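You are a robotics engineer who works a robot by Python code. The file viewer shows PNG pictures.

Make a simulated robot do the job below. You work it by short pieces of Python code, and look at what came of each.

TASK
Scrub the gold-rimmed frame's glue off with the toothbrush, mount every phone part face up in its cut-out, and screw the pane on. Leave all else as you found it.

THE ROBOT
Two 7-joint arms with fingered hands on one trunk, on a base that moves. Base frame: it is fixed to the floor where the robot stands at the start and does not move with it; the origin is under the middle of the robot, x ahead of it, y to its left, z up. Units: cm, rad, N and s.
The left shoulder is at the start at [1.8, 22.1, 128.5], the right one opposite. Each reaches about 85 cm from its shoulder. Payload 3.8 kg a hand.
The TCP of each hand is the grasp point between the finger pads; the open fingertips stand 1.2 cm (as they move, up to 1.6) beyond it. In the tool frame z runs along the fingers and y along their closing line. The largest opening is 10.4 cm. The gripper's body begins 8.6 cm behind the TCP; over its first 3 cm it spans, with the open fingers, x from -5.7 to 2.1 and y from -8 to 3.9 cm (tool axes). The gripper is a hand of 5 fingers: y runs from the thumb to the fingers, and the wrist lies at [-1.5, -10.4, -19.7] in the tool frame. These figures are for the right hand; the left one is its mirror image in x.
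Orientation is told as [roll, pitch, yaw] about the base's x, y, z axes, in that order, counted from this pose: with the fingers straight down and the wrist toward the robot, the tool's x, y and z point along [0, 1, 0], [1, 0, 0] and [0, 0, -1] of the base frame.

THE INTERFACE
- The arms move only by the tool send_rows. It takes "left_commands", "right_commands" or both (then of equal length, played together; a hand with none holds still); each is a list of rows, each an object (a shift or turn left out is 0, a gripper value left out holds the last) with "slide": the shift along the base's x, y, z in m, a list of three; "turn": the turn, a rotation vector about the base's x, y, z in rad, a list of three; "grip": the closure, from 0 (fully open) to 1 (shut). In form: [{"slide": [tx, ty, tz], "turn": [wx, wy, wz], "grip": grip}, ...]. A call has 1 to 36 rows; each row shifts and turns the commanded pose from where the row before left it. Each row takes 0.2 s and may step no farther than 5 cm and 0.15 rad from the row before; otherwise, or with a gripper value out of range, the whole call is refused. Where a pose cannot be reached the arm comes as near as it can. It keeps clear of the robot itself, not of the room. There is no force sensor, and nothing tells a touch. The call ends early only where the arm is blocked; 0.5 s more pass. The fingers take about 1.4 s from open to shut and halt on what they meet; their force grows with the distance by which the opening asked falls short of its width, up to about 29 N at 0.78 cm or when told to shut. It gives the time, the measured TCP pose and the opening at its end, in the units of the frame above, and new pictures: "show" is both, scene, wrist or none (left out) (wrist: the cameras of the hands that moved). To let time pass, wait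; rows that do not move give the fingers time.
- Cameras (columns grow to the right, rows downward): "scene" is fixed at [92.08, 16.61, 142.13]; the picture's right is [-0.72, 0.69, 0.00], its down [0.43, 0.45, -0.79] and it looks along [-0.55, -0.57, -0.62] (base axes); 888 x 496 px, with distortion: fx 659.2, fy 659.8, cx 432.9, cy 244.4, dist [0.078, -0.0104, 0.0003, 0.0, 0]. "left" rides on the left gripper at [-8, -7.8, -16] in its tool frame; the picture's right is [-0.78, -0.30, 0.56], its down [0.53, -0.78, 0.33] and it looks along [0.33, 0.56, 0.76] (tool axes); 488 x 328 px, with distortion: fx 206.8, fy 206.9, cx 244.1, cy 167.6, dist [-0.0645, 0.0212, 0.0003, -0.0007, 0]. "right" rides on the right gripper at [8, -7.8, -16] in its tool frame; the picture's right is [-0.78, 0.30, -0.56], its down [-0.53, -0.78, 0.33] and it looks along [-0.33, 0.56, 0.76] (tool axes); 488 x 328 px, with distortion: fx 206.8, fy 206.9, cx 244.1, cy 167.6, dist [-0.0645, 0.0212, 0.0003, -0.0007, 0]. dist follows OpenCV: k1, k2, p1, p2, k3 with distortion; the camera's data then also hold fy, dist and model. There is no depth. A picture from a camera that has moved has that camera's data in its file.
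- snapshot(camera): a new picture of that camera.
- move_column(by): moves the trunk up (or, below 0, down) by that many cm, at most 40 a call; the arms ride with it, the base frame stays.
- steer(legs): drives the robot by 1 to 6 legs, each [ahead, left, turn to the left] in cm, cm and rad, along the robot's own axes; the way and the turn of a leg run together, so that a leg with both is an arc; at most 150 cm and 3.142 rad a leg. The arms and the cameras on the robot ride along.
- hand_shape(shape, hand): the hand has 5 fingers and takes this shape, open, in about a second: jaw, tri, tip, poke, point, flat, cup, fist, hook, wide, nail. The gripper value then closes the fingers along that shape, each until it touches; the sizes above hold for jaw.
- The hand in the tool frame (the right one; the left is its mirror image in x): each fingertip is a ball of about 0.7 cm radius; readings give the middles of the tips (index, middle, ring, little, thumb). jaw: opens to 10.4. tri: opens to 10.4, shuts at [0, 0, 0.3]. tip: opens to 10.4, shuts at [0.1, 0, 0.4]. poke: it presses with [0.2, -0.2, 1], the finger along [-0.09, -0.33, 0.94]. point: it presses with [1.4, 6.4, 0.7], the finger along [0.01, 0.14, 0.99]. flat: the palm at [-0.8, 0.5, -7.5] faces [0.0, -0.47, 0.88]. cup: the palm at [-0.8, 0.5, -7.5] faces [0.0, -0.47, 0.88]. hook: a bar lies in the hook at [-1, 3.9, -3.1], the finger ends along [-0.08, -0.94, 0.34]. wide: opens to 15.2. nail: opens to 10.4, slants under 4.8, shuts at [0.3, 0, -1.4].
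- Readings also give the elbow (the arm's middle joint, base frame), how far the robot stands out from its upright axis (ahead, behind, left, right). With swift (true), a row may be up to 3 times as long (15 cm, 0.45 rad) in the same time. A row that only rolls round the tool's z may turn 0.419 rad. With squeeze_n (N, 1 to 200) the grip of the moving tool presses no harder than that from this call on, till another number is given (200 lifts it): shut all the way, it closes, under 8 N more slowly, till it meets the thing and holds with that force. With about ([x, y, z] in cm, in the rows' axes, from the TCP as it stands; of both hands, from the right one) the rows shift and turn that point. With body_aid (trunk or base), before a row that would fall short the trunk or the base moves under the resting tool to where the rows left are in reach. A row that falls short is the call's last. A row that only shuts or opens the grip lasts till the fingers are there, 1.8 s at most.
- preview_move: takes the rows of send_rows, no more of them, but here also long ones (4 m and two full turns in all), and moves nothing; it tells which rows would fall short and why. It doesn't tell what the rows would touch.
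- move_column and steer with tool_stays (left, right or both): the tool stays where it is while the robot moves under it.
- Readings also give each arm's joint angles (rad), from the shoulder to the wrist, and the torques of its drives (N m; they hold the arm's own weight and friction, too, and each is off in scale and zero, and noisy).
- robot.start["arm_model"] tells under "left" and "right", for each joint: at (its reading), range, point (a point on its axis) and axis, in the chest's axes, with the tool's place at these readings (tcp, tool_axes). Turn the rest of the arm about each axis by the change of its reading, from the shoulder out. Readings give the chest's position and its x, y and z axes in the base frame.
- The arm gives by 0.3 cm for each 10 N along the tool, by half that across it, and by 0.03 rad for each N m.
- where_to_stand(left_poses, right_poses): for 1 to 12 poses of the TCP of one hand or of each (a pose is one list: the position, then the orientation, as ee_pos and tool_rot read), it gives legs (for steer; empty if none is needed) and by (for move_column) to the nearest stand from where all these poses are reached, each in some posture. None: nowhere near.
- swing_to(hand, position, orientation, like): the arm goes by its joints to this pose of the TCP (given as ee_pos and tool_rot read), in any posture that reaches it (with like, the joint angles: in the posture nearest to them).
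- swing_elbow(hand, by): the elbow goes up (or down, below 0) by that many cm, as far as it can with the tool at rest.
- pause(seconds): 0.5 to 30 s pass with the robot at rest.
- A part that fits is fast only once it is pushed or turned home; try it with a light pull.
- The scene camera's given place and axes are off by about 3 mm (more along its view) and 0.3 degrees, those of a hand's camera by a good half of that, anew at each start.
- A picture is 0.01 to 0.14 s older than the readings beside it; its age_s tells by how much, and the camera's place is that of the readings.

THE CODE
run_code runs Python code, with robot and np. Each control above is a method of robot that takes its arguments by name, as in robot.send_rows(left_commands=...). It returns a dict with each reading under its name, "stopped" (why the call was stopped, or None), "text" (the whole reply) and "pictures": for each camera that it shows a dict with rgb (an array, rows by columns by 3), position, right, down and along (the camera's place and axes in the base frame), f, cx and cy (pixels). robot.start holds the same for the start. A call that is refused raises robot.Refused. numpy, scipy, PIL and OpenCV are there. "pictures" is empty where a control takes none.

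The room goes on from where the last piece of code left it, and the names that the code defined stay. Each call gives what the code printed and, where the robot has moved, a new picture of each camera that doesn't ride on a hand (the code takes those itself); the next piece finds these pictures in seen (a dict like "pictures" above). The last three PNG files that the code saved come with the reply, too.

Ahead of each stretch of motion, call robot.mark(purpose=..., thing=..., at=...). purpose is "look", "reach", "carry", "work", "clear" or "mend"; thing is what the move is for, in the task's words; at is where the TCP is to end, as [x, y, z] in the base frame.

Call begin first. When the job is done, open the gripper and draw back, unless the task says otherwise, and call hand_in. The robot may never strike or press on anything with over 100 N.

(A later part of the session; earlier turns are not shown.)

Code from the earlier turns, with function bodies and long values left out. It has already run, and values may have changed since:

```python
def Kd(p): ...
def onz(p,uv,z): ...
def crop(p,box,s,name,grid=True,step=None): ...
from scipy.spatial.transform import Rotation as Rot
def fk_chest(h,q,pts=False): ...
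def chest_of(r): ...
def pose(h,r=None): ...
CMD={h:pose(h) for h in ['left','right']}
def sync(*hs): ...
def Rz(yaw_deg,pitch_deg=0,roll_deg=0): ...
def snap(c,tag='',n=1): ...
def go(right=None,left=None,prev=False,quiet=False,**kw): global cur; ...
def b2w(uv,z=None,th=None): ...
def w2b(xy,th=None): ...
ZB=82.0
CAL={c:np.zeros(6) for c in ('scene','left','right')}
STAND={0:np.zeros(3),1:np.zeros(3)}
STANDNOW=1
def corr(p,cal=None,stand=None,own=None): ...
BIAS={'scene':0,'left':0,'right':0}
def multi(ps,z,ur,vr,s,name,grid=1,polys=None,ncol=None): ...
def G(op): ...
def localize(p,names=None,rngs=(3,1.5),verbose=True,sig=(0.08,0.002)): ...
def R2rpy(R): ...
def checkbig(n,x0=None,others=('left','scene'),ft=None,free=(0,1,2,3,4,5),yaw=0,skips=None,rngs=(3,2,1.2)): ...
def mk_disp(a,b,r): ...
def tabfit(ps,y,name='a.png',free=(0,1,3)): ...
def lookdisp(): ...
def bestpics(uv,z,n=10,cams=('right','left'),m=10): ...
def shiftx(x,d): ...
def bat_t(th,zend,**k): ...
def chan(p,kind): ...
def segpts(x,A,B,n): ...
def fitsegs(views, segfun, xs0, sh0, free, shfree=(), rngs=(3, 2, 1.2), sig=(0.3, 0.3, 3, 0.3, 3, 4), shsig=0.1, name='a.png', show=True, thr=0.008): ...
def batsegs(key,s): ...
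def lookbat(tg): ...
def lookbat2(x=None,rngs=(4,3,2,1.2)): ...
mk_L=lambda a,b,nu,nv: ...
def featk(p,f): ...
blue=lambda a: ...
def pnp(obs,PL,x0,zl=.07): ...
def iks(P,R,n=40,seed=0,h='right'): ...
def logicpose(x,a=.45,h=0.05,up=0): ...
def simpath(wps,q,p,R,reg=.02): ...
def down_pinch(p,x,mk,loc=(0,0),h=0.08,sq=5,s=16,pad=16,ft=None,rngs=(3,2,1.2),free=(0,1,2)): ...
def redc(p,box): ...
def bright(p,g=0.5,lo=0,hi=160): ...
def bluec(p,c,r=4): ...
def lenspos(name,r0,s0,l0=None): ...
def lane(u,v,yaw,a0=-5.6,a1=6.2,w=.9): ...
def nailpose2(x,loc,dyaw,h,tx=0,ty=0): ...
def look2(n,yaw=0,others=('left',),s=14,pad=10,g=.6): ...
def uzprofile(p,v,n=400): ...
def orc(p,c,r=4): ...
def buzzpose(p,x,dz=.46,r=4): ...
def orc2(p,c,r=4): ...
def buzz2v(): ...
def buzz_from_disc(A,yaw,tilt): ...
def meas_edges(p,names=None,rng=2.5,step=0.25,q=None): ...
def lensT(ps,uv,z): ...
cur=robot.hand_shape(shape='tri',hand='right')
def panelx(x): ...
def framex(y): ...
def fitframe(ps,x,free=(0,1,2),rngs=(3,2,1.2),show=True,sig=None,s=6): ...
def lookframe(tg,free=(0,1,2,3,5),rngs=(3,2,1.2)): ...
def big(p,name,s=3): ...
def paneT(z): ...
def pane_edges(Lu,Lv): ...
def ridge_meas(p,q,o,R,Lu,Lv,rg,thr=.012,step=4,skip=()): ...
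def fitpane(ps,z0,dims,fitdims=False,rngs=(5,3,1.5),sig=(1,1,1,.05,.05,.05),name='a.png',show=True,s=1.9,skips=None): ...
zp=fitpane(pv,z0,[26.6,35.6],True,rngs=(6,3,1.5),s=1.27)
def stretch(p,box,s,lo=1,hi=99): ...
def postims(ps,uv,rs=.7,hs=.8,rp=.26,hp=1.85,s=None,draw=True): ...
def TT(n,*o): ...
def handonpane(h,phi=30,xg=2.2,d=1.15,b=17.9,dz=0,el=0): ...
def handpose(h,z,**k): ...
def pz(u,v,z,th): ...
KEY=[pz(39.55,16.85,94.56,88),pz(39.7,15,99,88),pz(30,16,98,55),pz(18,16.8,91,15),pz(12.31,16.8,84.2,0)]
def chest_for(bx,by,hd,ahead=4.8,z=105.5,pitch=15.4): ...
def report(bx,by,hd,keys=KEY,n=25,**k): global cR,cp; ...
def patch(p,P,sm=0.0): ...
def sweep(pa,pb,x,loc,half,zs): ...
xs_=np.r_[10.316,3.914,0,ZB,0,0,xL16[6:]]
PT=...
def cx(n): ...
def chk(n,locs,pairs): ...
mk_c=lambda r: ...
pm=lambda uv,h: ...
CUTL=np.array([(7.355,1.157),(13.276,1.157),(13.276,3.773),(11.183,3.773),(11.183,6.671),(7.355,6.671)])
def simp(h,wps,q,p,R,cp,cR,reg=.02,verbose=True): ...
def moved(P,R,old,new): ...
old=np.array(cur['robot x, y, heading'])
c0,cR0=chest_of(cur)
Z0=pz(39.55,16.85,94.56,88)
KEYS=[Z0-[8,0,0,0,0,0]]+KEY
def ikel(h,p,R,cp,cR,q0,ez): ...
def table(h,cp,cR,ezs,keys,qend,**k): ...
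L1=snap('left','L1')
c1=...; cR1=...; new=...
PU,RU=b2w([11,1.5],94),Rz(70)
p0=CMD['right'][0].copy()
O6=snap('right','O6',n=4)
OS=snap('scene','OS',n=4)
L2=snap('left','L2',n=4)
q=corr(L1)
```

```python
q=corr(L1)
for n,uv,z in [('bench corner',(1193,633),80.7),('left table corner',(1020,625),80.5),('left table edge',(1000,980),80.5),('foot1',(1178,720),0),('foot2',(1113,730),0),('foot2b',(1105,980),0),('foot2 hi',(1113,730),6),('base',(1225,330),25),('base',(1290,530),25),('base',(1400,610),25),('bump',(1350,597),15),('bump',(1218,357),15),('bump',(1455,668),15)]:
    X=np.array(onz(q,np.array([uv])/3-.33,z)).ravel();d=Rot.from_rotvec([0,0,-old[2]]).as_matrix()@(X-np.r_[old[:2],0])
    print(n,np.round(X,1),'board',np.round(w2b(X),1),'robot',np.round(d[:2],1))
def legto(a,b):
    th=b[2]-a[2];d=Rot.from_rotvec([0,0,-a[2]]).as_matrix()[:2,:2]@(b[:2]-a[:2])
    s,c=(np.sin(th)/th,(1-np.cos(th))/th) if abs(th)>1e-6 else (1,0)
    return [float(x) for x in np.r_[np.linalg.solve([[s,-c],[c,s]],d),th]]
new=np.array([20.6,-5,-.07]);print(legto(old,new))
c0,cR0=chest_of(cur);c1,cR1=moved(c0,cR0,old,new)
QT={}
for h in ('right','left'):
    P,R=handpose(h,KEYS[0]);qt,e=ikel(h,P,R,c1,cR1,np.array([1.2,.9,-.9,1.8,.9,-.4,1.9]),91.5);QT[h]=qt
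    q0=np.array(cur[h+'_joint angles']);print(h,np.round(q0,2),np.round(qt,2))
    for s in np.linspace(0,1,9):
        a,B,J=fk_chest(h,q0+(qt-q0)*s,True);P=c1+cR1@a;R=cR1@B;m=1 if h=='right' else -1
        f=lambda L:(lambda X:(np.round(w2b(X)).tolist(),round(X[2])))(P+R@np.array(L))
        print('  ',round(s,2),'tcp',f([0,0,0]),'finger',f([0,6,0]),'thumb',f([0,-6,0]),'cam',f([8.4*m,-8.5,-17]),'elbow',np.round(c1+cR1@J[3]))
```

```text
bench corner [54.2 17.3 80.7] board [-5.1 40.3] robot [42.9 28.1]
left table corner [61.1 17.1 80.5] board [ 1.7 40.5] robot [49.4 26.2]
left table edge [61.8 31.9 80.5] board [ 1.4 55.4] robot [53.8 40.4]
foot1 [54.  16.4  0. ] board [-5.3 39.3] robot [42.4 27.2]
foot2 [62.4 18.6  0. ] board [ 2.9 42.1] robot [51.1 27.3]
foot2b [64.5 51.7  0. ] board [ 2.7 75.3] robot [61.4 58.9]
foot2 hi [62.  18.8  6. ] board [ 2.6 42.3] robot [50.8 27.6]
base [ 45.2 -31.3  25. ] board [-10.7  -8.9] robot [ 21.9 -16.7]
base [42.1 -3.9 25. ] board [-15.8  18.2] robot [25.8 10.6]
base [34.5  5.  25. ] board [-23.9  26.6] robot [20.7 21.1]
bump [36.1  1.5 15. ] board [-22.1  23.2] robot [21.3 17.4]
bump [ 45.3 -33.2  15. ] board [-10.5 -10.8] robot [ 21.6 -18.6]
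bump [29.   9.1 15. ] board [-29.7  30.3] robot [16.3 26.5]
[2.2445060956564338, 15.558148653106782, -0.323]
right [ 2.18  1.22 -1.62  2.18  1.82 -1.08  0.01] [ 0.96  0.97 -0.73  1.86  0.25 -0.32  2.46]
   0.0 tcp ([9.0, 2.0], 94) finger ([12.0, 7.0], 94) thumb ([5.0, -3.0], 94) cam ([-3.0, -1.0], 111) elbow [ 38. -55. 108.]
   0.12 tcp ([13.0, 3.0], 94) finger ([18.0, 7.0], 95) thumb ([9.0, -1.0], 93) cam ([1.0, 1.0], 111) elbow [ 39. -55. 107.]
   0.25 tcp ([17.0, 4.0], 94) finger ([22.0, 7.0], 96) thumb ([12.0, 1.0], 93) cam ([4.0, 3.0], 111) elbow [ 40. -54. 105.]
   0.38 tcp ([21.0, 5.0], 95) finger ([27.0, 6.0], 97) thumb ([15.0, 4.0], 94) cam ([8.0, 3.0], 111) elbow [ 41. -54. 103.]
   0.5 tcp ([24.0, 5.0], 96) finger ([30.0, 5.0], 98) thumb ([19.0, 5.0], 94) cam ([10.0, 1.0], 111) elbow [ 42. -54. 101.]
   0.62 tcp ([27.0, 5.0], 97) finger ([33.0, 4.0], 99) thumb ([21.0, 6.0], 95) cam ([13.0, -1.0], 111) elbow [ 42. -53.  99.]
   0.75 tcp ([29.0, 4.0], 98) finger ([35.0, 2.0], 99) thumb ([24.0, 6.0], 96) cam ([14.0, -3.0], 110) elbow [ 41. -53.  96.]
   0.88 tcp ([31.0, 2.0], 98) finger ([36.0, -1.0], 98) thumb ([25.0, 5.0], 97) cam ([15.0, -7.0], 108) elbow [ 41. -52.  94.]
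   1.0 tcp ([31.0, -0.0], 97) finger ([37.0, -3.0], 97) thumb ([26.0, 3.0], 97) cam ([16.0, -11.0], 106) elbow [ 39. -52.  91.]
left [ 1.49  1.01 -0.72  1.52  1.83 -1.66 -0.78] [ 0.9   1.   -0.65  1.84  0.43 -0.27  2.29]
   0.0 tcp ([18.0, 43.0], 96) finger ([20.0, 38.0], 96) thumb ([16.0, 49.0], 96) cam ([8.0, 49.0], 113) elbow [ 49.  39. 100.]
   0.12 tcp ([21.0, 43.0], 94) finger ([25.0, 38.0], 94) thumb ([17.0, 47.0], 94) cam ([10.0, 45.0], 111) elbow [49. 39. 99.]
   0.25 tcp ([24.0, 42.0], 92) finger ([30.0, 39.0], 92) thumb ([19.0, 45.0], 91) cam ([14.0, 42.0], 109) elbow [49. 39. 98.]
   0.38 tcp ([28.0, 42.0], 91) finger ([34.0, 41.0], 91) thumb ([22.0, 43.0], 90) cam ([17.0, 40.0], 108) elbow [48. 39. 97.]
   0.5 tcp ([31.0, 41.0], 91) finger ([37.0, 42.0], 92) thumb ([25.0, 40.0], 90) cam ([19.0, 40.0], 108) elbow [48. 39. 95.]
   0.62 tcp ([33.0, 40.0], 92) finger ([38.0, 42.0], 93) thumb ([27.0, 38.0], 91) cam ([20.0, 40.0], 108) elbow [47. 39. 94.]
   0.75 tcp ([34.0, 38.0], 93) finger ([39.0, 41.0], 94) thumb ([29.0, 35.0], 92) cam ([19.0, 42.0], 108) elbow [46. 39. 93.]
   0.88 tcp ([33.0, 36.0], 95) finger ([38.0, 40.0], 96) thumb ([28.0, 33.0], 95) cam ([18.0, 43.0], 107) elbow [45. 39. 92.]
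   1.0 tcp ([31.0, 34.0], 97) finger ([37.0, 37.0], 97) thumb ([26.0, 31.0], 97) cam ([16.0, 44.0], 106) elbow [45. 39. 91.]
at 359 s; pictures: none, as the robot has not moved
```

```python
def jpath(h,q0,qt,c1,cR1,n=9):
    for s in np.linspace(0,1,n):
        a,B,J=fk_chest(h,q0+(qt-q0)*s,True);P=c1+cR1@a;R=cR1@B;m=1 if h=='right' else -1
        f=lambda L:(lambda X:(np.round(w2b(X)).tolist(),round(X[2])))(P+R@np.array(L))
        print('  ',round(s,2),'tcp',f([0,0,0]),'finger',f([0,6,0]),'little',f([-4.3*m,5.7,-1.9]),'thumb',f([0,-6,0]),'cam',f([8.4*m,-8.5,-17]),'elbow',np.round(c1+cR1@J[3]))
PRE={}
for h in ('right','left'):
    P,R=handpose(h,pz(26,16.85,97.5,76));qt,e=ikel(h,P,R,c1,cR1,np.array([1.2,.9,-.9,1.8,.9,-.4,1.9]),92.5);QT[h]=qt;PRE[h]=(P,R)
    q0=np.array(cur[h+'_joint angles']);print(h,np.round(q0,2),np.round(qt,2))
    jpath(h,q0,qt,c1,cR1)
    simp(h,[dict(zip('pR',handpose(h,k))) for k in [Z0-[6,0,0,0,0,0]]+KEY],qt,P,R,c1,cR1)
```

```text
right [ 2.18  1.22 -1.62  2.18  1.82 -1.08  0.01] [ 0.88  1.05 -0.5   2.09  0.72 -0.66  2.2 ]
   0.0 tcp ([9.0, 2.0], 94) finger ([12.0, 7.0], 94) little ([16.0, 4.0], 96) thumb ([5.0, -3.0], 94) cam ([-3.0, -1.0], 111) elbow [ 38. -55. 108.]
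   0.12 tcp ([11.0, 3.0], 94) finger ([15.0, 7.0], 94) little ([18.0, 4.0], 96) thumb ([7.0, -1.0], 94) cam ([-1.0, 1.0], 111) elbow [ 39. -55. 107.]
   0.25 tcp ([13.0, 5.0], 94) finger ([18.0, 8.0], 95) little ([20.0, 4.0], 96) thumb ([8.0, 2.0], 94) cam ([2.0, 3.0], 112) elbow [ 40. -55. 105.]
   0.38 tcp ([16.0, 6.0], 95) finger ([21.0, 8.0], 96) little ([22.0, 3.0], 96) thumb ([10.0, 4.0], 94) cam ([4.0, 3.0], 112) elbow [ 40. -54. 103.]
   0.5 tcp ([18.0, 7.0], 96) finger ([24.0, 7.0], 97) little ([24.0, 3.0], 96) thumb ([12.0, 6.0], 95) cam ([7.0, 2.0], 113) elbow [ 40. -54. 101.]
   0.62 tcp ([20.0, 6.0], 97) finger ([26.0, 6.0], 98) little ([26.0, 1.0], 96) thumb ([14.0, 7.0], 96) cam ([9.0, 0.0], 114) elbow [ 40. -54.  99.]
   0.75 tcp ([23.0, 5.0], 98) finger ([28.0, 4.0], 98) little ([27.0, -0.0], 96) thumb ([17.0, 7.0], 98) cam ([11.0, -2.0], 114) elbow [ 40. -54.  97.]
   0.88 tcp ([25.0, 3.0], 99) finger ([30.0, 1.0], 99) little ([28.0, -2.0], 95) thumb ([19.0, 5.0], 100) cam ([12.0, -6.0], 113) elbow [ 39. -53.  94.]
   1.0 tcp ([26.0, -0.0], 100) finger ([31.0, -3.0], 98) little ([29.0, -5.0], 95) thumb ([21.0, 3.0], 101) cam ([13.0, -11.0], 112) elbow [ 37. -53.  93.]
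right [33.5 -0.2] 96.8 [ 0.9   0.83 -0.58  1.77  0.52 -0.34  2.06] e 0.00 margin 0.56 elbow [ 41. -49.  89.] wrist [ 15. -12.] 96
right [39.5 -0.2] 96.8 [ 1.15  0.75 -0.79  1.49  0.68 -0.24  1.95] e 0.00 margin 0.88 elbow [ 45. -47.  91.] wrist [ 21. -12.] 96
right [39.6 -2.1] 101.2 [ 1.28  0.83 -0.86  1.5   0.84 -0.27  1.91] e 0.00 margin 1.02 elbow [ 46. -49.  94.] wrist [ 21. -14.] 100
right [31.1 -1.1] 99.9 [ 1.41  0.99 -0.87  1.78  1.19 -0.94  2.06] e 0.00 margin 0.74 elbow [ 43. -52.  98.] wrist [ 15. -13.] 110
right [20.1 -0.3] 91.7 [ 1.44  1.02 -0.91  1.83  1.58 -1.46  2.25] e 0.00 margin 0.55 elbow [ 43. -53.  99.] wrist [ 14. -12.] 110
right [14.5 -0.3] 84.4 [ 1.32  1.07 -0.97  1.87  1.68 -1.5   2.3 ] e 0.00 margin 0.51 elbow [ 41. -53.  97.] wrist [ 13. -12.] 103
left [ 1.49  1.01 -0.72  1.52  1.83 -1.66 -0.78] [ 0.79  1.08 -0.39  2.07  0.83 -0.62  2.08]
   0.0 tcp ([18.0, 43.0], 96) finger ([20.0, 38.0], 96) little ([24.0, 39.0], 98) thumb ([16.0, 49.0], 96) cam ([8.0, 49.0], 113) elbow [ 49.  39. 100.]
   0.12 tcp ([19.0, 42.0], 94) finger ([23.0, 37.0], 94) little ([26.0, 40.0], 96) thumb ([16.0, 47.0], 94) cam ([9.0, 45.0], 112) elbow [49. 39. 99.]
   0.25 tcp ([21.0, 41.0], 93) finger ([26.0, 38.0], 93) little ([28.0, 42.0], 94) thumb ([16.0, 44.0], 93) cam ([11.0, 42.0], 111) elbow [48. 39. 98.]
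   0.38 tcp ([23.0, 40.0], 92) finger ([29.0, 38.0], 93) little ([30.0, 43.0], 93) thumb ([17.0, 42.0], 92) cam ([13.0, 40.0], 111) elbow [47. 39. 97.]
   0.5 tcp ([25.0, 39.0], 93) finger ([31.0, 38.0], 93) little ([30.0, 43.0], 93) thumb ([19.0, 39.0], 92) cam ([15.0, 40.0], 111) elbow [46. 40. 96.]
   0.62 tcp ([26.0, 37.0], 93) finger ([32.0, 39.0], 94) little ([31.0, 43.0], 92) thumb ([20.0, 36.0], 93) cam ([16.0, 40.0], 111) elbow [46. 40. 95.]
   0.75 tcp ([27.0, 36.0], 95) finger ([32.0, 39.0], 95) little ([31.0, 42.0], 93) thumb ([21.0, 34.0], 95) cam ([16.0, 41.0], 112) elbow [45. 40. 94.]
   0.88 tcp ([27.0, 35.0], 97) finger ([32.0, 38.0], 97) little ([30.0, 41.0], 93) thumb ([22.0, 32.0], 98) cam ([15.0, 43.0], 112) elbow [43. 40. 93.]
   1.0 tcp ([26.0, 34.0], 100) finger ([31.0, 37.0], 98) little ([29.0, 38.0], 95) thumb ([21.0, 31.0], 101) cam ([13.0, 44.0], 112) elbow [42. 41. 93.]
left [33.5 33.9] 96.8 [ 0.87  0.87 -0.53  1.76  0.7  -0.31  1.9 ] e 0.00 margin 0.58 elbow [46. 37. 89.] wrist [14. 46.] 96
left [39.5 33.9] 96.8 [ 1.15  0.8  -0.78  1.47  0.92 -0.21  1.74] e 0.00 margin 0.90 elbow [50. 34. 92.] wrist [20. 46.] 96
left [39.6 32.1] 101.2 [ 1.2   0.75 -0.73  1.5   0.84 -0.34  1.8 ] e 0.00 margin 1.01 elbow [52. 33. 92.] wrist [21. 44.] 100
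left [31.1 33.1] 99.9 [ 1.3   0.95 -0.71  1.77  1.17 -1.    2.  ] e 0.00 margin 0.74 elbow [50. 38. 96.] wrist [15. 45.] 110
left [20.1 33.9] 91.7 [ 1.31  1.02 -0.75  1.81  1.55 -1.53  2.18] e 0.00 margin 0.48 elbow [48. 39. 97.] wrist [14. 46.] 110
left [14.5 33.9] 84.4 [ 1.19  1.08 -0.8   1.85  1.65 -1.57  2.24] e 0.00 margin 0.44 elbow [46. 40. 96.] wrist [13. 46.] 103
at 359 s; pictures: none, as the robot has not moved
```

```python
robot.mark(purpose='reach',thing='pane',at=list(np.round(handpose('right',Z0)[0],1)))
cur=robot.hand_shape(shape='jaw',hand='right');print(cur['stopped'])
cur=robot.steer(legs=[legto(old,new)]);print(cur['text'])
sync()
STAND[3]=np.zeros(3);STANDNOW=3
A1=snap('right','A1',n=3);A2=snap('left','A2',n=3)
localize(A1,[],rngs=(5,3,1.5),sig=(.5,.01));localize(A2,[],rngs=(5,3,1.5),sig=(.5,.01))
multi([A1,A2],ZB,(-2,27),(-2,36),24,'a.png',grid=0,polys=[[(-1.17,-1.19),(25.78,-1.19),(25.78,34.78),(-1.17,34.78)],CUTL])
```

```text
None
t: 361.5
left_ee_pos: [77.62, 18.89, 95.9]
left_tool_rot: [0.001, 0.001, -1.372]
left_opening: 10.35
left_shape: jaw
left_fingertips: [[-0.63, 5.76, 0.31], [1.13, 5.88, 0.41], [2.82, 5.92, 0.0], [4.32, 5.73, -1.87], [0.0, -5.87, 0.24]]
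left_joint angles: [1.485, 1.011, -0.723, 1.52, 1.831, -1.658, -0.78]
left_joint torques: [11.59, 1.98, 6.65, 2.37, 0.59, 0.62, 0.01]
left_elbow: [49.55, 39.01, 100.04]
right_ee_pos: [65.53, -22.11, 93.84]
right_tool_rot: [-0.005, 0.007, 0.903]
right_opening: 9.81
right_shape: jaw
right_fingertips: [[0.72, 5.8, 0.34], [-1.12, 5.86, 0.42], [-2.74, 5.92, 0.02], [-4.26, 5.61, -1.94], [0.0, -6.04, 0.12]]
right_joint angles: [2.185, 1.222, -1.623, 2.189, 1.81, -1.079, 0.01]
right_joint torques: [9.1, -2.4, 7.66, -1.89, -0.03, 0.74, 0.02]
right_elbow: [37.97, -54.83, 108.04]
trunk travel left (down, up): [-13.2, 32.4]
robot x, y, heading: [20.62, -5.01, -0.068]
stands out: [61.6, 33.7, 53.2, 55.1]
chest position: [25.66, -5.36, 105.13]
chest axes: [[0.96, -0.0679, -0.2717], [0.0702, 0.9975, -0.001], [0.2711, -0.0181, 0.9624]]
loc right 547 res 0.11 [-0.124 -0.025  0.014] [-0.002 -0.048  0.134]
loc left 583 res 0.11 [-0.084 -0.018  0.232] [ 0.118  0.135 -0.039]
at 362 s; pictures: scene, a.png
```

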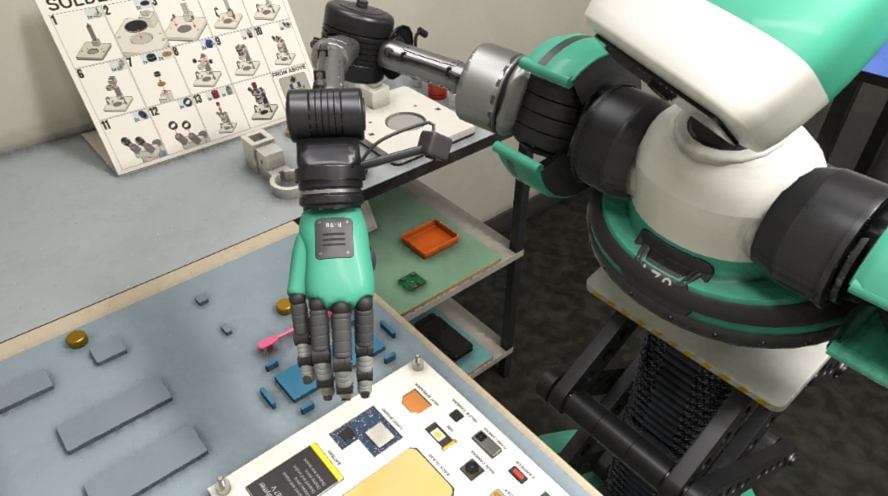

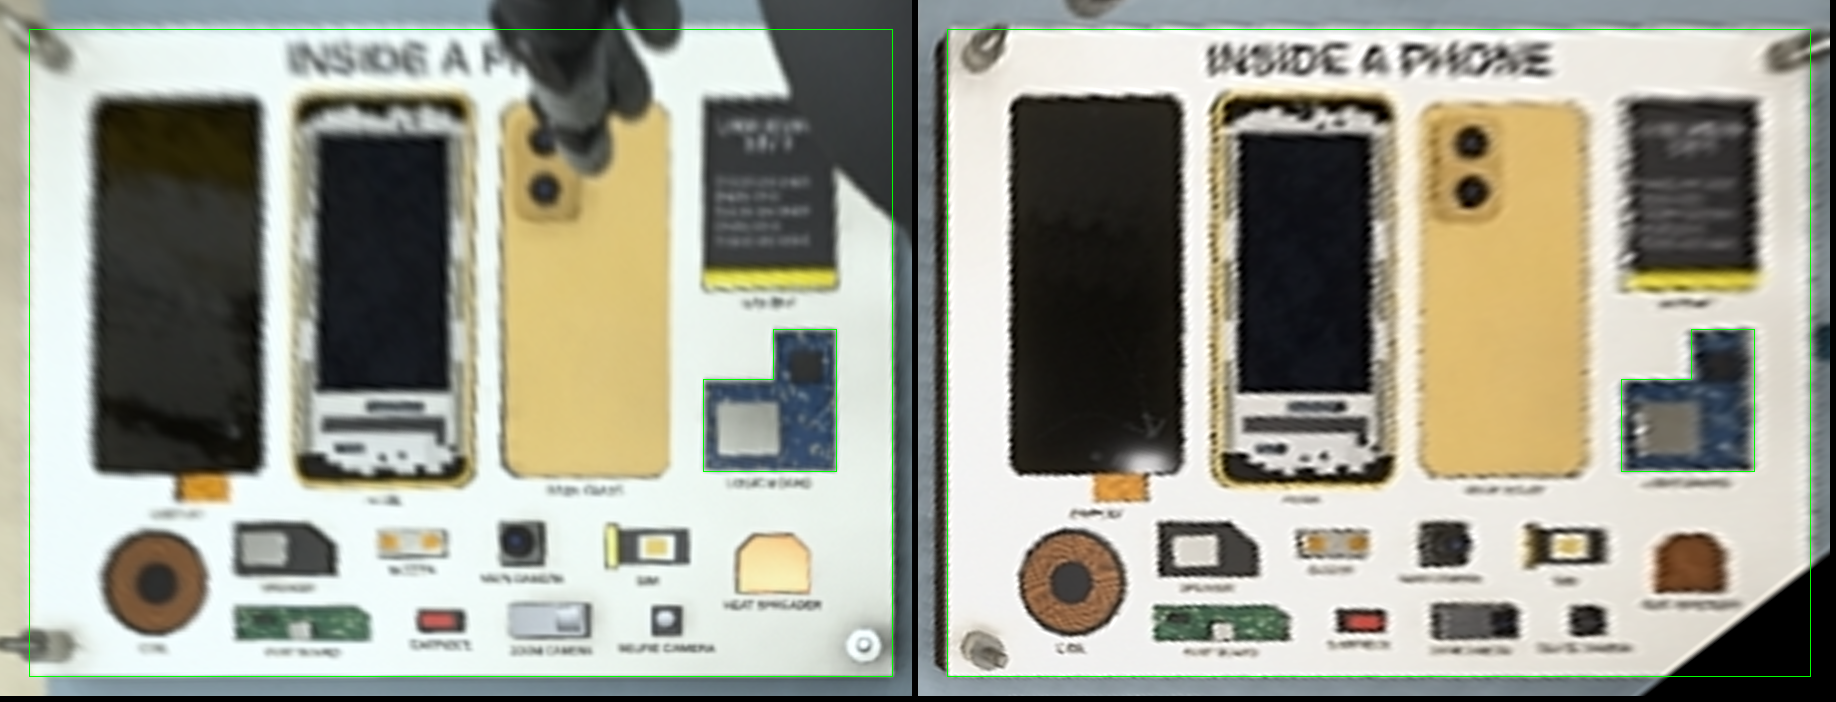

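```python
c1,cR1=chest_of(cur)
for h in ('right','left'):
    P,R=PRE[h];qt,e=ikel(h,P,R,c1,cR1,QT[h],93.5);QT[h]=qt;print(h,np.round(qt,2),e)
    robot.mark(purpose='reach',thing='pane',at=list(np.round(handpose(h,Z0)[0],1)))
    cur=robot.swing_to(hand=h,position=[float(x) for x in P],orientation=[float(x) for x in R2rpy(R)],like=[float(x) for x in qt])
    print(cur['stopped'],cur['t'],cur[h+'_ee_pos'],np.round(P,2),cur[h+'_joint angles'],cur[h+'_elbow'],cur['chest position'])
    print(np.round(np.degrees(Rot.from_matrix(pose(h)[1]@R.T).as_rotvec()),2))
sync()
B1=snap('right','B1',n=4);B2=snap('left','B2',n=4)
big(B1,'a.png',3);big(B2,'b.png',3)
```

```text
right [ 0.91  1.08 -0.55  2.09  0.71 -0.63  2.24] 1.1001210297493809e-07
None 364.9 [82.64, -25.28, 99.73] [ 82.78 -25.26  99.68] [1.944, 1.283, -1.709, 2.096, 0.44, -0.431, 2.861] [37.15, -55.72, 104.41] [25.64, -5.6, 104.93]
[0.36 0.1  0.02]
left [ 0.83  1.11 -0.45  2.08  0.82 -0.6   2.13] 1.3041261428056123e-07
None 369.1 [85.22, 8.76, 99.64] [85.19  8.76 99.68] [1.541, 1.333, -1.278, 2.072, 0.635, -0.401, 2.569] [42.25, 43.34, 102.2] [25.6, -5.52, 105.04]
[ 0.12 -0.01 -0.26]
at 369 s; pictures: scene, a.png, b.png
```

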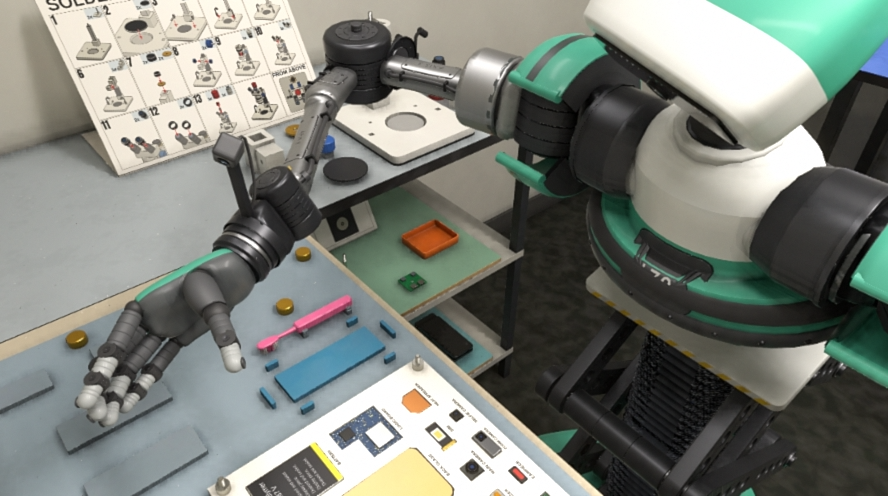

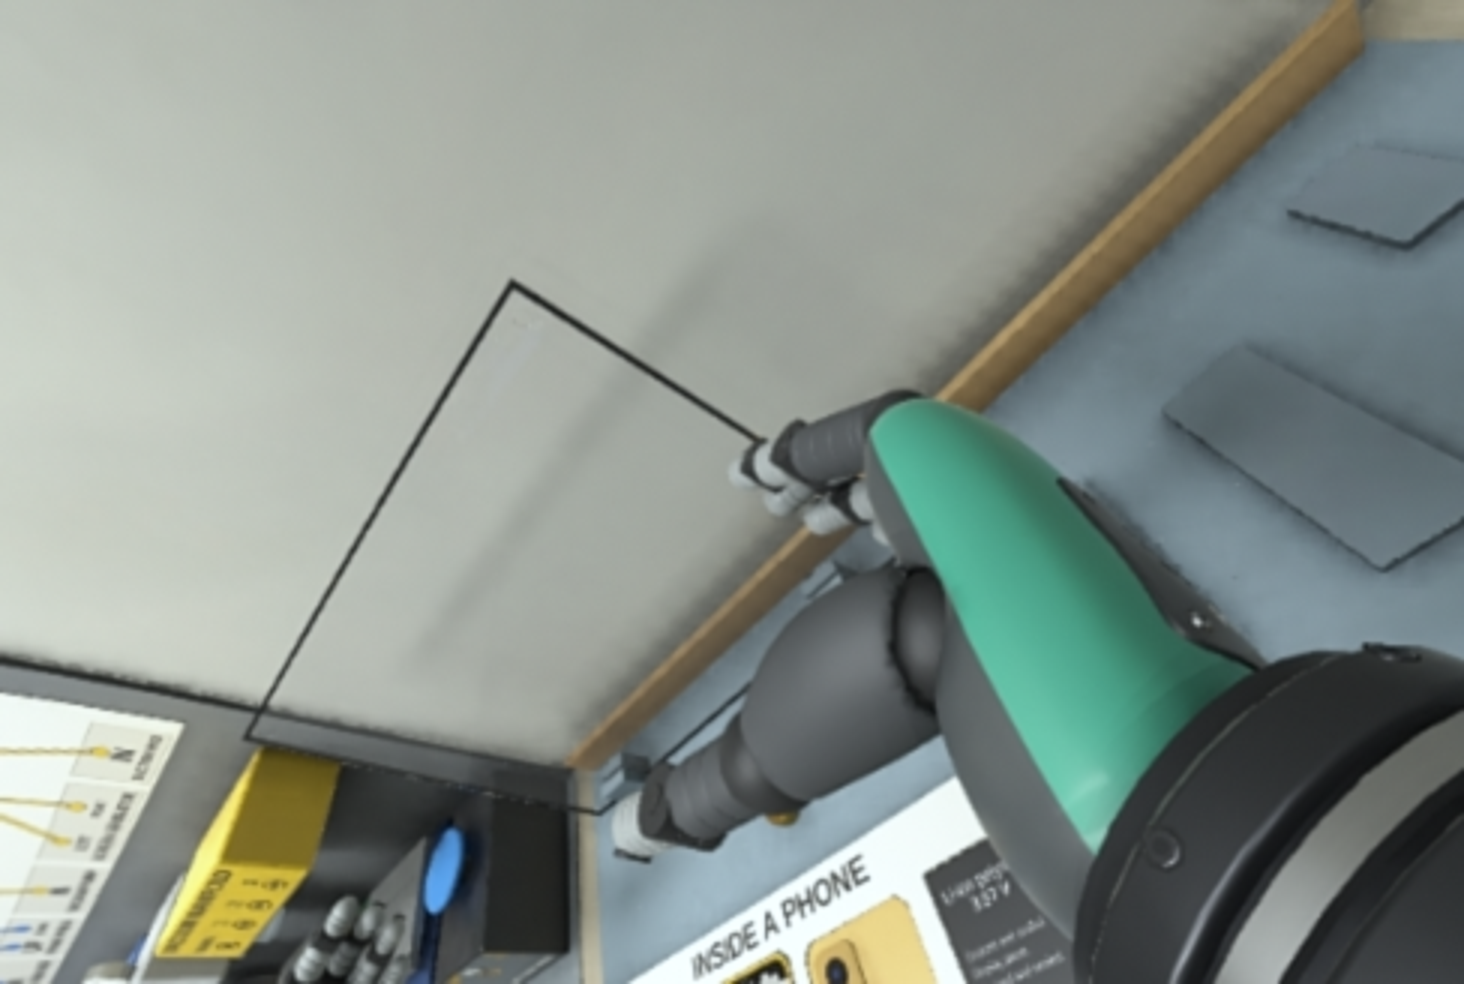

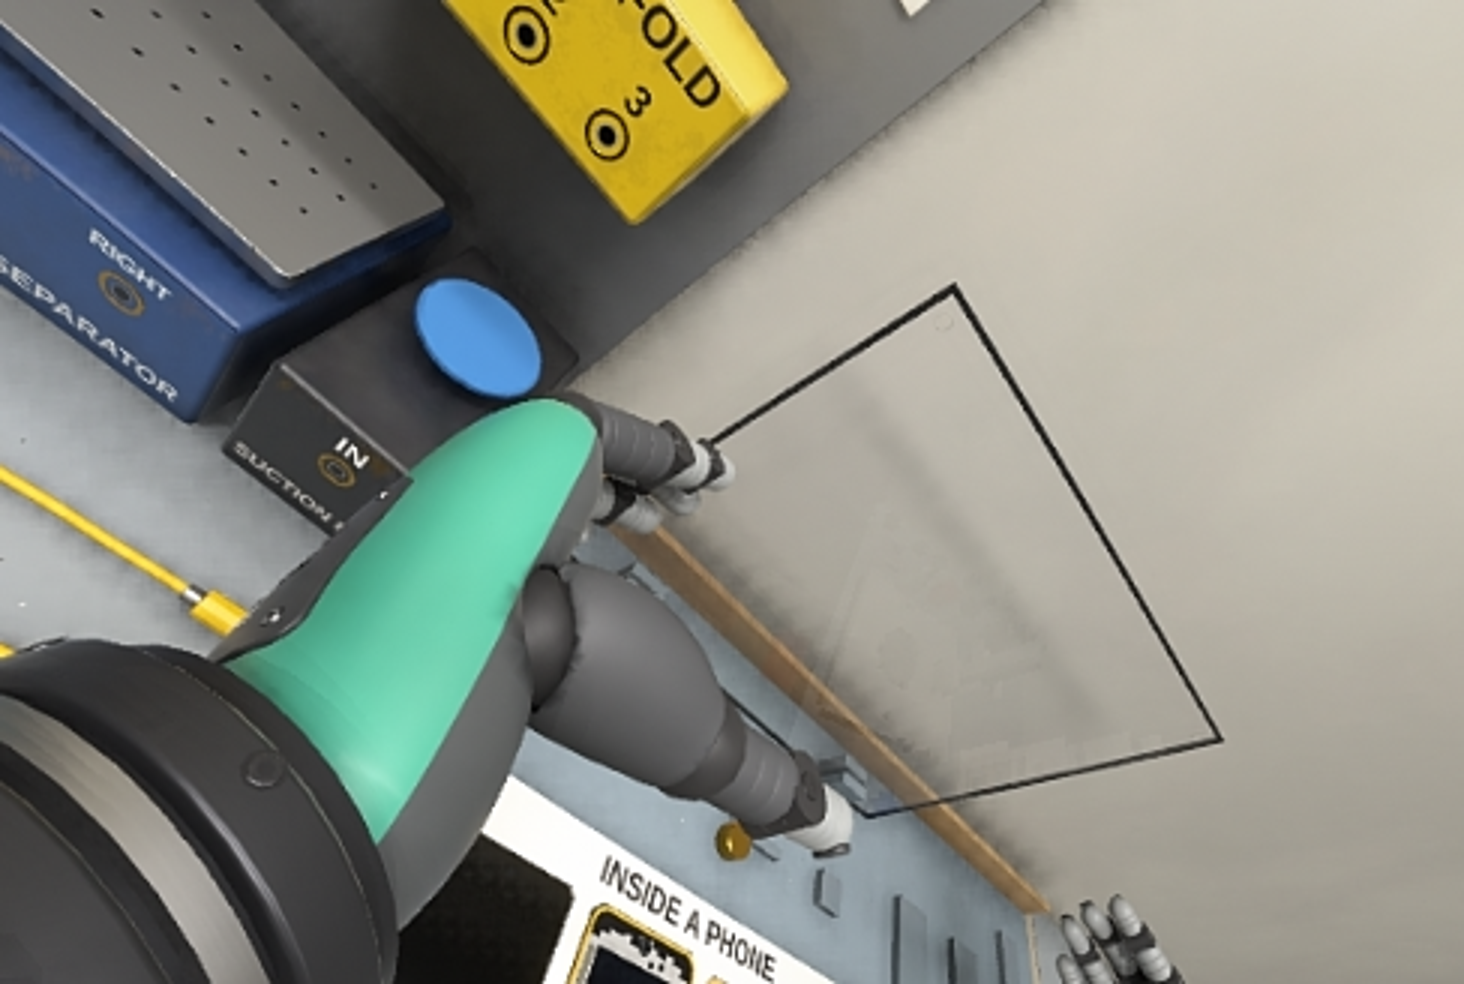

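```python
z1=fitpane([B1,B2],Z0,zp[6:],fitdims=True,name='a.png')
wps={h:[dict(zip('pR',handpose(h,k))) for k in [Z0-[6,0,0,0,0,0]]+KEY] for h in ('right','left')}
r=go(right=wps['right'],left=wps['left'],prev=True)
c1,cR1=chest_of(cur)
for h in wps: simp(h,wps[h],np.array(cur[h+'_joint angles']),*pose(h),c1,cR1)
```

```text
pane [39.822 16.658 94.588 -0.001 -1.526 -0.002 26.585 35.618]
   right B1 [(7, -0.07), (37, -0.04), (22, 0.0), (3, 0.01)]
   left B2 [(8, 0.05), (38, -0.01), (26, -0.0), (20, -0.01)]
preview 20 every row is in reach
left fingertips at the last pose, as now bent (base frame): [[74.1, 12.1, 79.3], [72.4, 12.2, 79.1], [70.7, 12.7, 79.2], [69.3, 14.3, 80.5], [73.1, 6.4, 89.4]]
right fingertips at the last pose, as now bent (base frame): [[71.6, -27.2, 79.2], [69.8, -27.0, 79.1], [68.2, -27.2, 79.3], [66.5, -28.7, 80.4], [71.3, -21.4, 89.5]]
right [33.5 -0.2] 96.8 [ 1.3   1.04 -1.13  1.77 -0.09 -0.28  2.98] e 0.00 margin 0.02 elbow [ 42. -53.  96.] wrist [ 15. -12.] 96
right [39.5 -0.2] 96.8 [ 1.43  0.87 -1.22  1.49 -0.05 -0.17  2.94] e 0.00 margin 0.04 elbow [ 46. -50.  97.] wrist [ 21. -12.] 96
right [39.6 -2.1] 101.2 [ 1.65  0.94 -1.4   1.49  0.11 -0.15  2.93] e 0.00 margin 0.06 elbow [ 46. -51. 101.] wrist [ 21. -14.] 100
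right [31.1 -1.1] 99.9 [ 2.3   1.06 -1.97  1.78  1.47 -0.55  2.2 ] e 0.00 margin 0.16 elbow [ 42. -53. 110.] wrist [ 15. -13.] 110
right [20.1 -0.3] 91.7 [ 2.31  1.08 -1.97  1.83  1.95 -1.08  2.17] e 0.00 margin 0.59 elbow [ 41. -53. 110.] wrist [ 14. -12.] 110
right [14.5 -0.3] 84.4 [ 2.23  1.1  -2.04  1.87  2.02 -1.14  2.2 ] e 0.00 margin 0.52 elbow [ 41. -54. 109.] wrist [ 13. -12.] 103
left [33.5 33.9] 96.8 [ 1.17  1.05 -0.96  1.76  0.13 -0.21  2.71] e 0.00 margin 0.29 elbow [47. 39. 95.] wrist [15. 46.] 96
left [39.5 33.9] 96.8 [ 1.38  0.91 -1.15  1.47  0.21 -0.11  2.66] e 0.00 margin 0.32 elbow [51. 36. 96.] wrist [21. 46.] 96
left [39.6 32.1] 101.2 [ 1.56  0.91 -1.27  1.5   0.32 -0.18  2.65] e 0.00 margin 0.34 elbow [52. 36. 99.] wrist [21. 44.] 100
left [31.1 33.1] 99.9 [ 1.98  1.11 -1.58  1.77  1.41 -0.68  2.12] e 0.00 margin 0.47 elbow [ 48.  40. 106.] wrist [15. 45.] 110
left [20.1 33.9] 91.7 [ 2.01  1.16 -1.61  1.81  1.84 -1.22  2.15] e 0.00 margin 0.70 elbow [ 47.  41. 106.] wrist [14. 46.] 110
left [14.5 33.9] 84.4 [ 1.92  1.19 -1.68  1.85  1.91 -1.29  2.18] e 0.00 margin 0.66 elbow [ 46.  41. 105.] wrist [13. 46.] 103
at 369 s; pictures: scene, a.png
```

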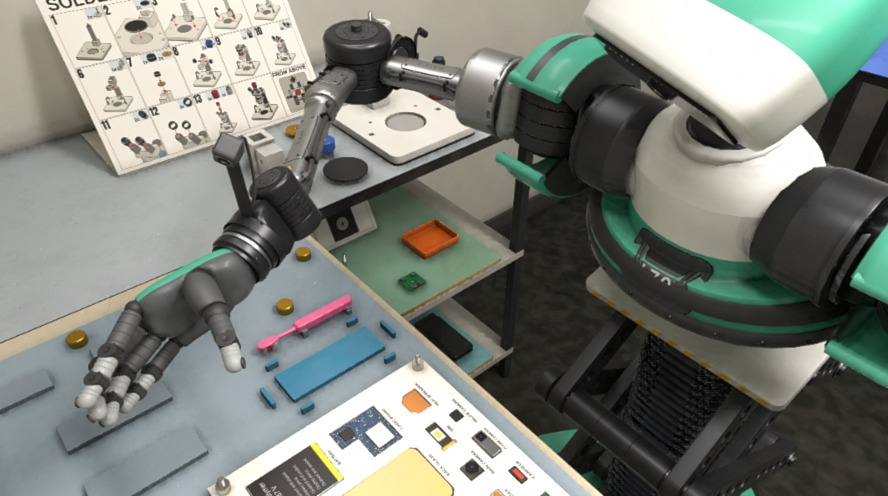

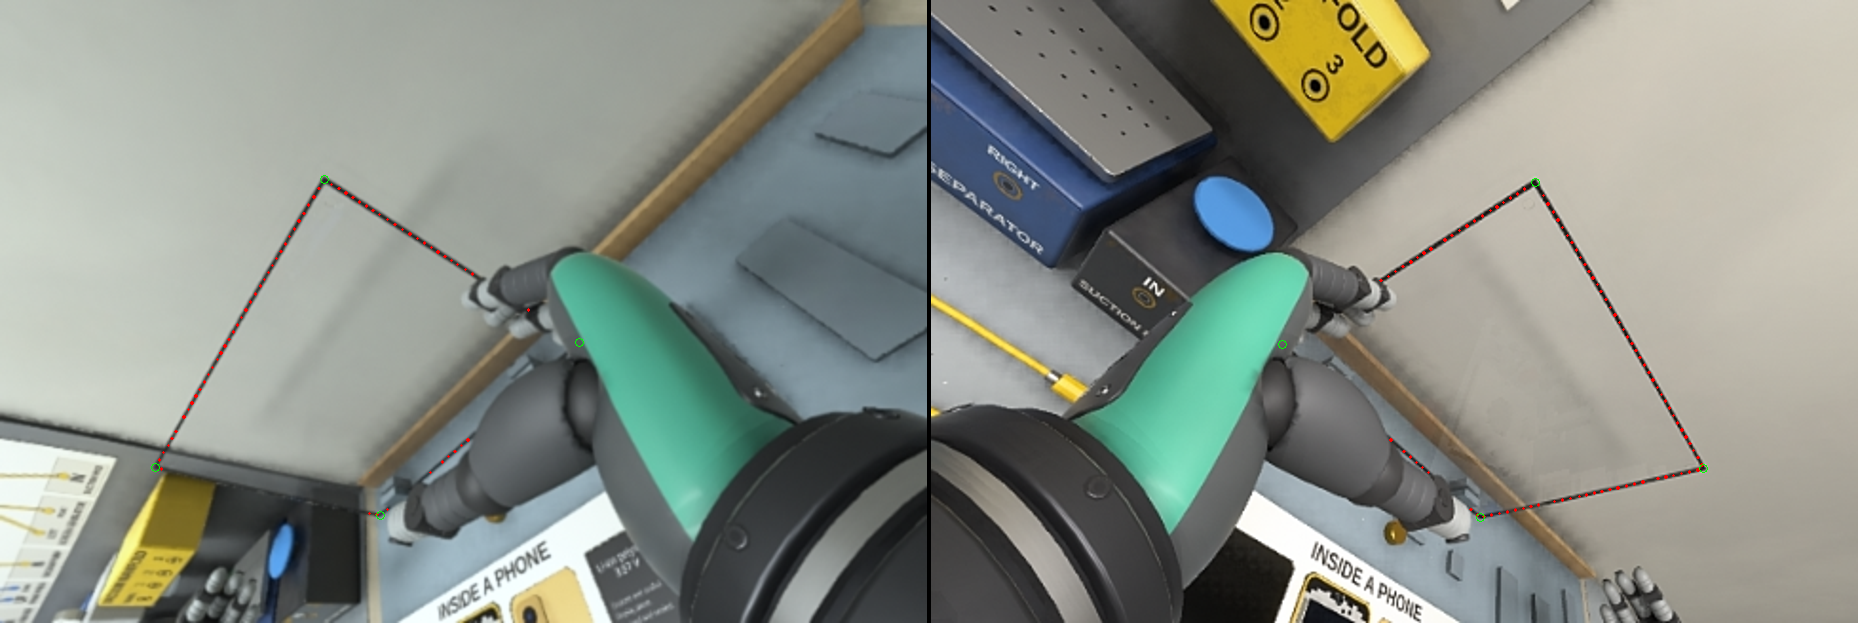

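```python
DIM=z1[6:].copy()
def hp(h,z,off=(0,0,0),**k):
    P,R=handpose(h,z,b=DIM[1]/2+.15,**k);return dict(p=P+np.array(off,float),R=R)
ZG=pz(39.56,16.66,94.59,88.5)
wa={h:[dict(hp(h,ZG-[9,0,0,0,0,0]+[0,0,1,0,np.radians(4),0]),g=G(9),v=3.2),dict(hp(h,ZG-[3.2,0,0,0,0,0]),v=2.5)] for h in ('right','left')}
go(right=wa['right'],left=wa['left'])
B3=snap('right','B3',n=4);B4=snap('left','B4',n=4)
z2=fitpane([B3,B4],z1[:6],DIM,fitdims=False,name='a.png')
def inpane(z,h):
    o,Rp=paneT(z);P,R=pose(h);W=P+np.array(cur[h+'_fingertips'])@R.T
    print(h,'tips in pane frame',np.round((W-o)@Rp,2).tolist())
for h in ('right','left'): inpane(z2,h)
print(DIM/2)
```

```text
right t 371.3 pos [ 92.8  -26.25  96.77] err [ 0.18 -0.04 -0.02] rpy [ 89.    1.4 -33.9] open 9.07 elbow [43.65, -51.44, 95.59] q [1.33, 0.956, -1.124, 1.642, -0.002, -0.218, 2.866] chest [25.77, -5.41, 105.04]
left t 371.3 pos [95.    7.9  96.92] err [-0.03 -0.03  0.13] rpy [-89.6   1.4  26.1] open 9.05 elbow [48.48, 37.51, 94.03] q [1.201, 0.965, -0.953, 1.635, 0.271, -0.18, 2.534] chest [25.77, -5.41, 105.04]
pane [39.825 16.571 94.56  -0.    -1.521  0.002 26.585 35.618]
   right B3 [(19, 0.17), (42, -0.01), (29, 0.0), (6, 0.12)]
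   left B4 [(22, -0.09), (29, 0.01), (17, 0.07), (4, 0.95)]
right tips in pane frame [[2.75, -19.34, -1.12], [1.1, -19.33, -1.24], [-0.64, -19.69, -1.13], [-2.14, -21.15, -0.19], [1.96, -14.17, 7.85]]
left tips in pane frame [[2.86, 19.36, -0.98], [1.19, 19.45, -1.0], [-0.4, 19.67, -0.96], [-1.92, 20.93, 0.13], [2.1, 14.32, 8.17]]
[13.292 17.809]
at 371 s; pictures: scene, a.png
```

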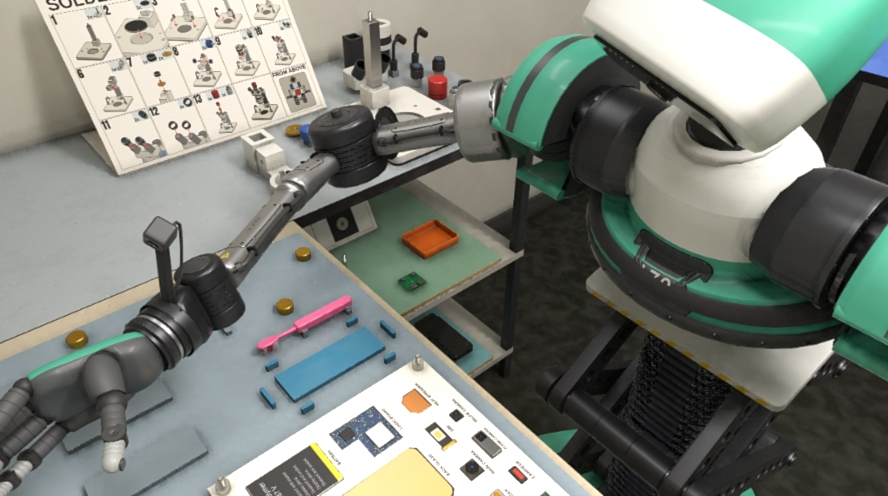

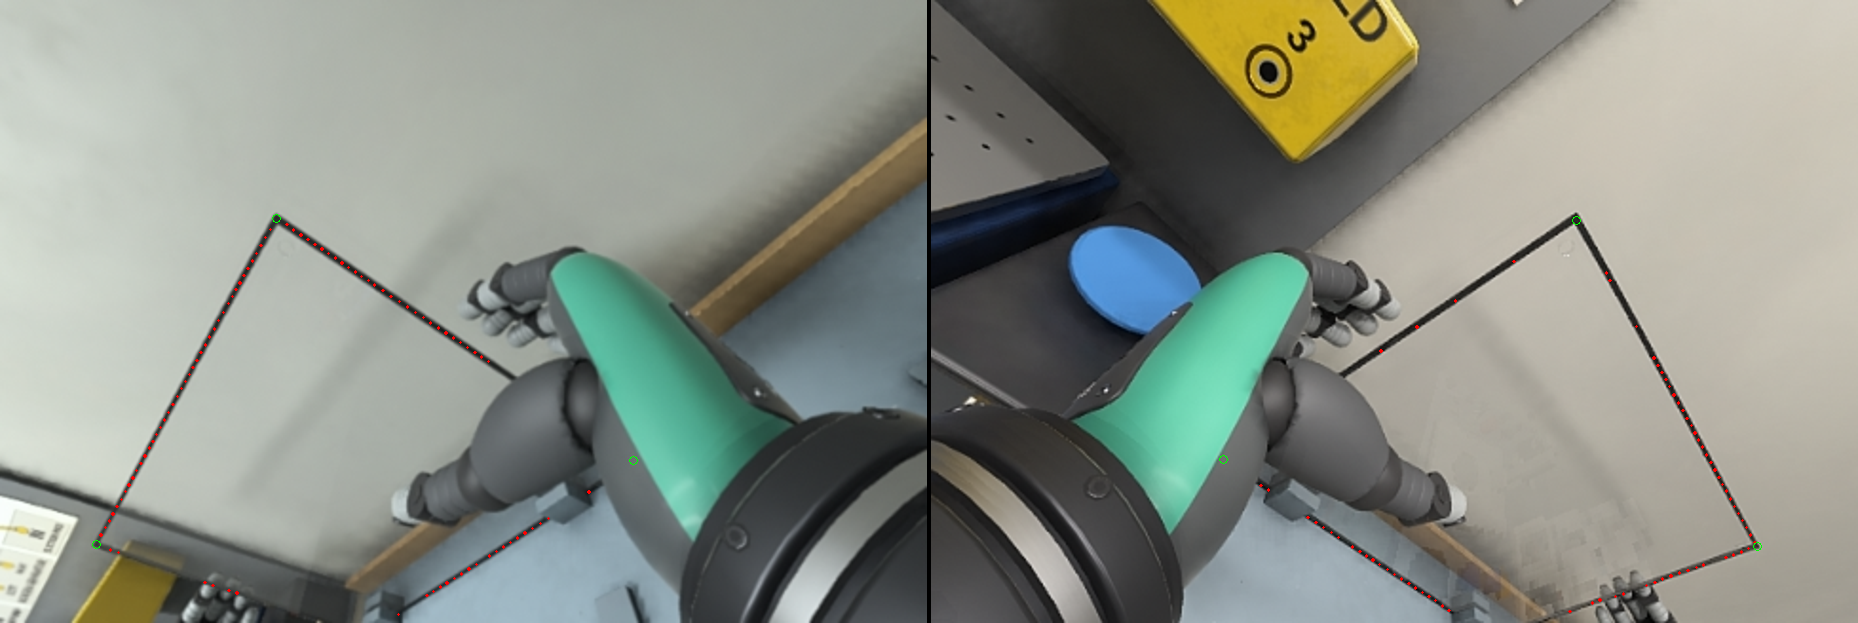

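```python
ZG=pz(39.56,16.62,94.57,88.5)
eo={h:pose(h)[0]-CMD[h][0] for h in CMD}
wa={h:[dict(hp(h,ZG,off=-.7*eo[h]),g0=G(9),g=G(7.5),n=3),dict(g0=G(7.5),g=G(2.4),n=5)] for h in ('right','left')}
go(right=wa['right'],left=wa['left'])
B5=snap('right','B5',n=4);B6=snap('left','B6',n=4)
z3=fitpane([B5,B6],z2[:6],DIM,fitdims=False,name='a.png')
for h in ('right','left'): inpane(z3,h)
```

```text
right t 375.8 pos [ 95.62 -26.5   96.83] err [-0.06 -0.06  0.04] rpy [ 89.    1.4 -33.9] open 2.51 elbow [45.7, -49.77, 95.67] q [1.37, 0.869, -1.127, 1.494, 0.141, -0.162, 2.704] chest [25.76, -5.41, 105.04]
left t 375.8 pos [98.13  7.7  96.83] err [-0.12  0.01  0.14] rpy [-89.6   1.4  26.1] open 2.28 elbow [50.86, 35.96, 94.97] q [1.323, 0.89, -1.063, 1.477, 0.332, -0.12, 2.496] chest [25.76, -5.41, 105.04]
pane [39.789 16.455 94.404 -0.    -1.527  0.001 26.585 35.618]
   right B5 [(13, 0.03), (35, 0.01), (18, 0.01), (5, 0.09)]
   left B6 [(12, -0.03), (0, None), (5, 0.03), (0, None)]
right tips in pane frame [[2.99, -17.49, -1.12], [1.36, -17.59, -1.28], [-0.29, -17.95, -1.09], [-1.85, -19.14, -0.7], [2.36, -15.93, 2.14]]
left tips in pane frame [[3.05, 17.93, -1.27], [1.39, 17.9, -1.33], [-0.3, 18.35, -1.27], [-1.84, 19.4, -0.77], [2.37, 16.04, 2.15]]
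at 376 s; pictures: scene, a.png
```

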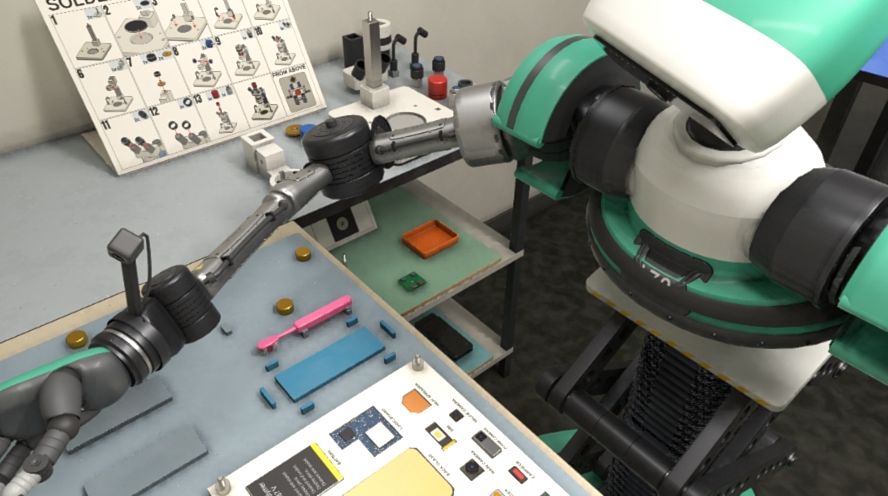

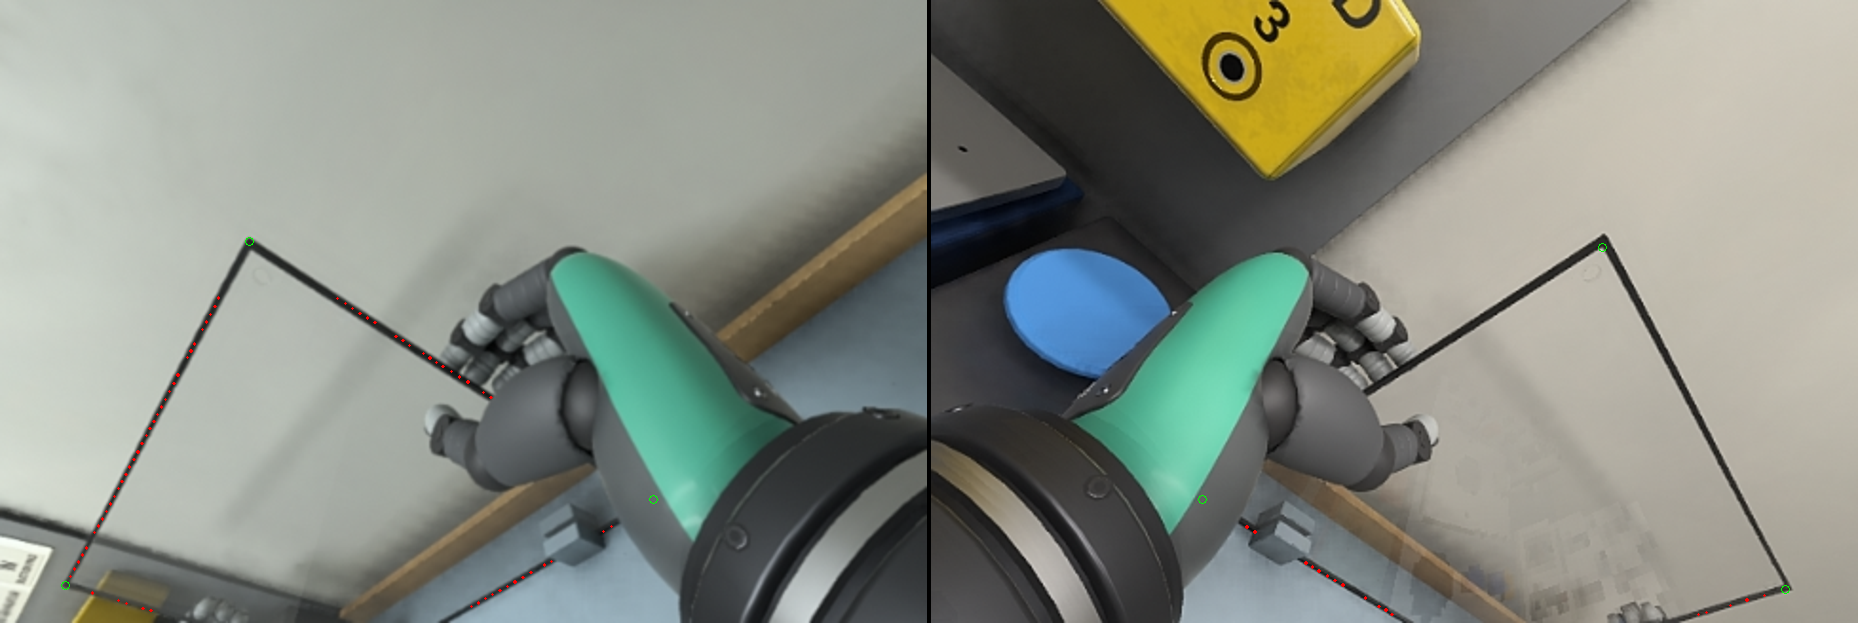

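```python
crop(B5,(100,105,290,240),8,'a.png');crop(B6,(200,105,390,240),8,'b.png')
```

```text
at 376 s; pictures: a.png, b.png
```

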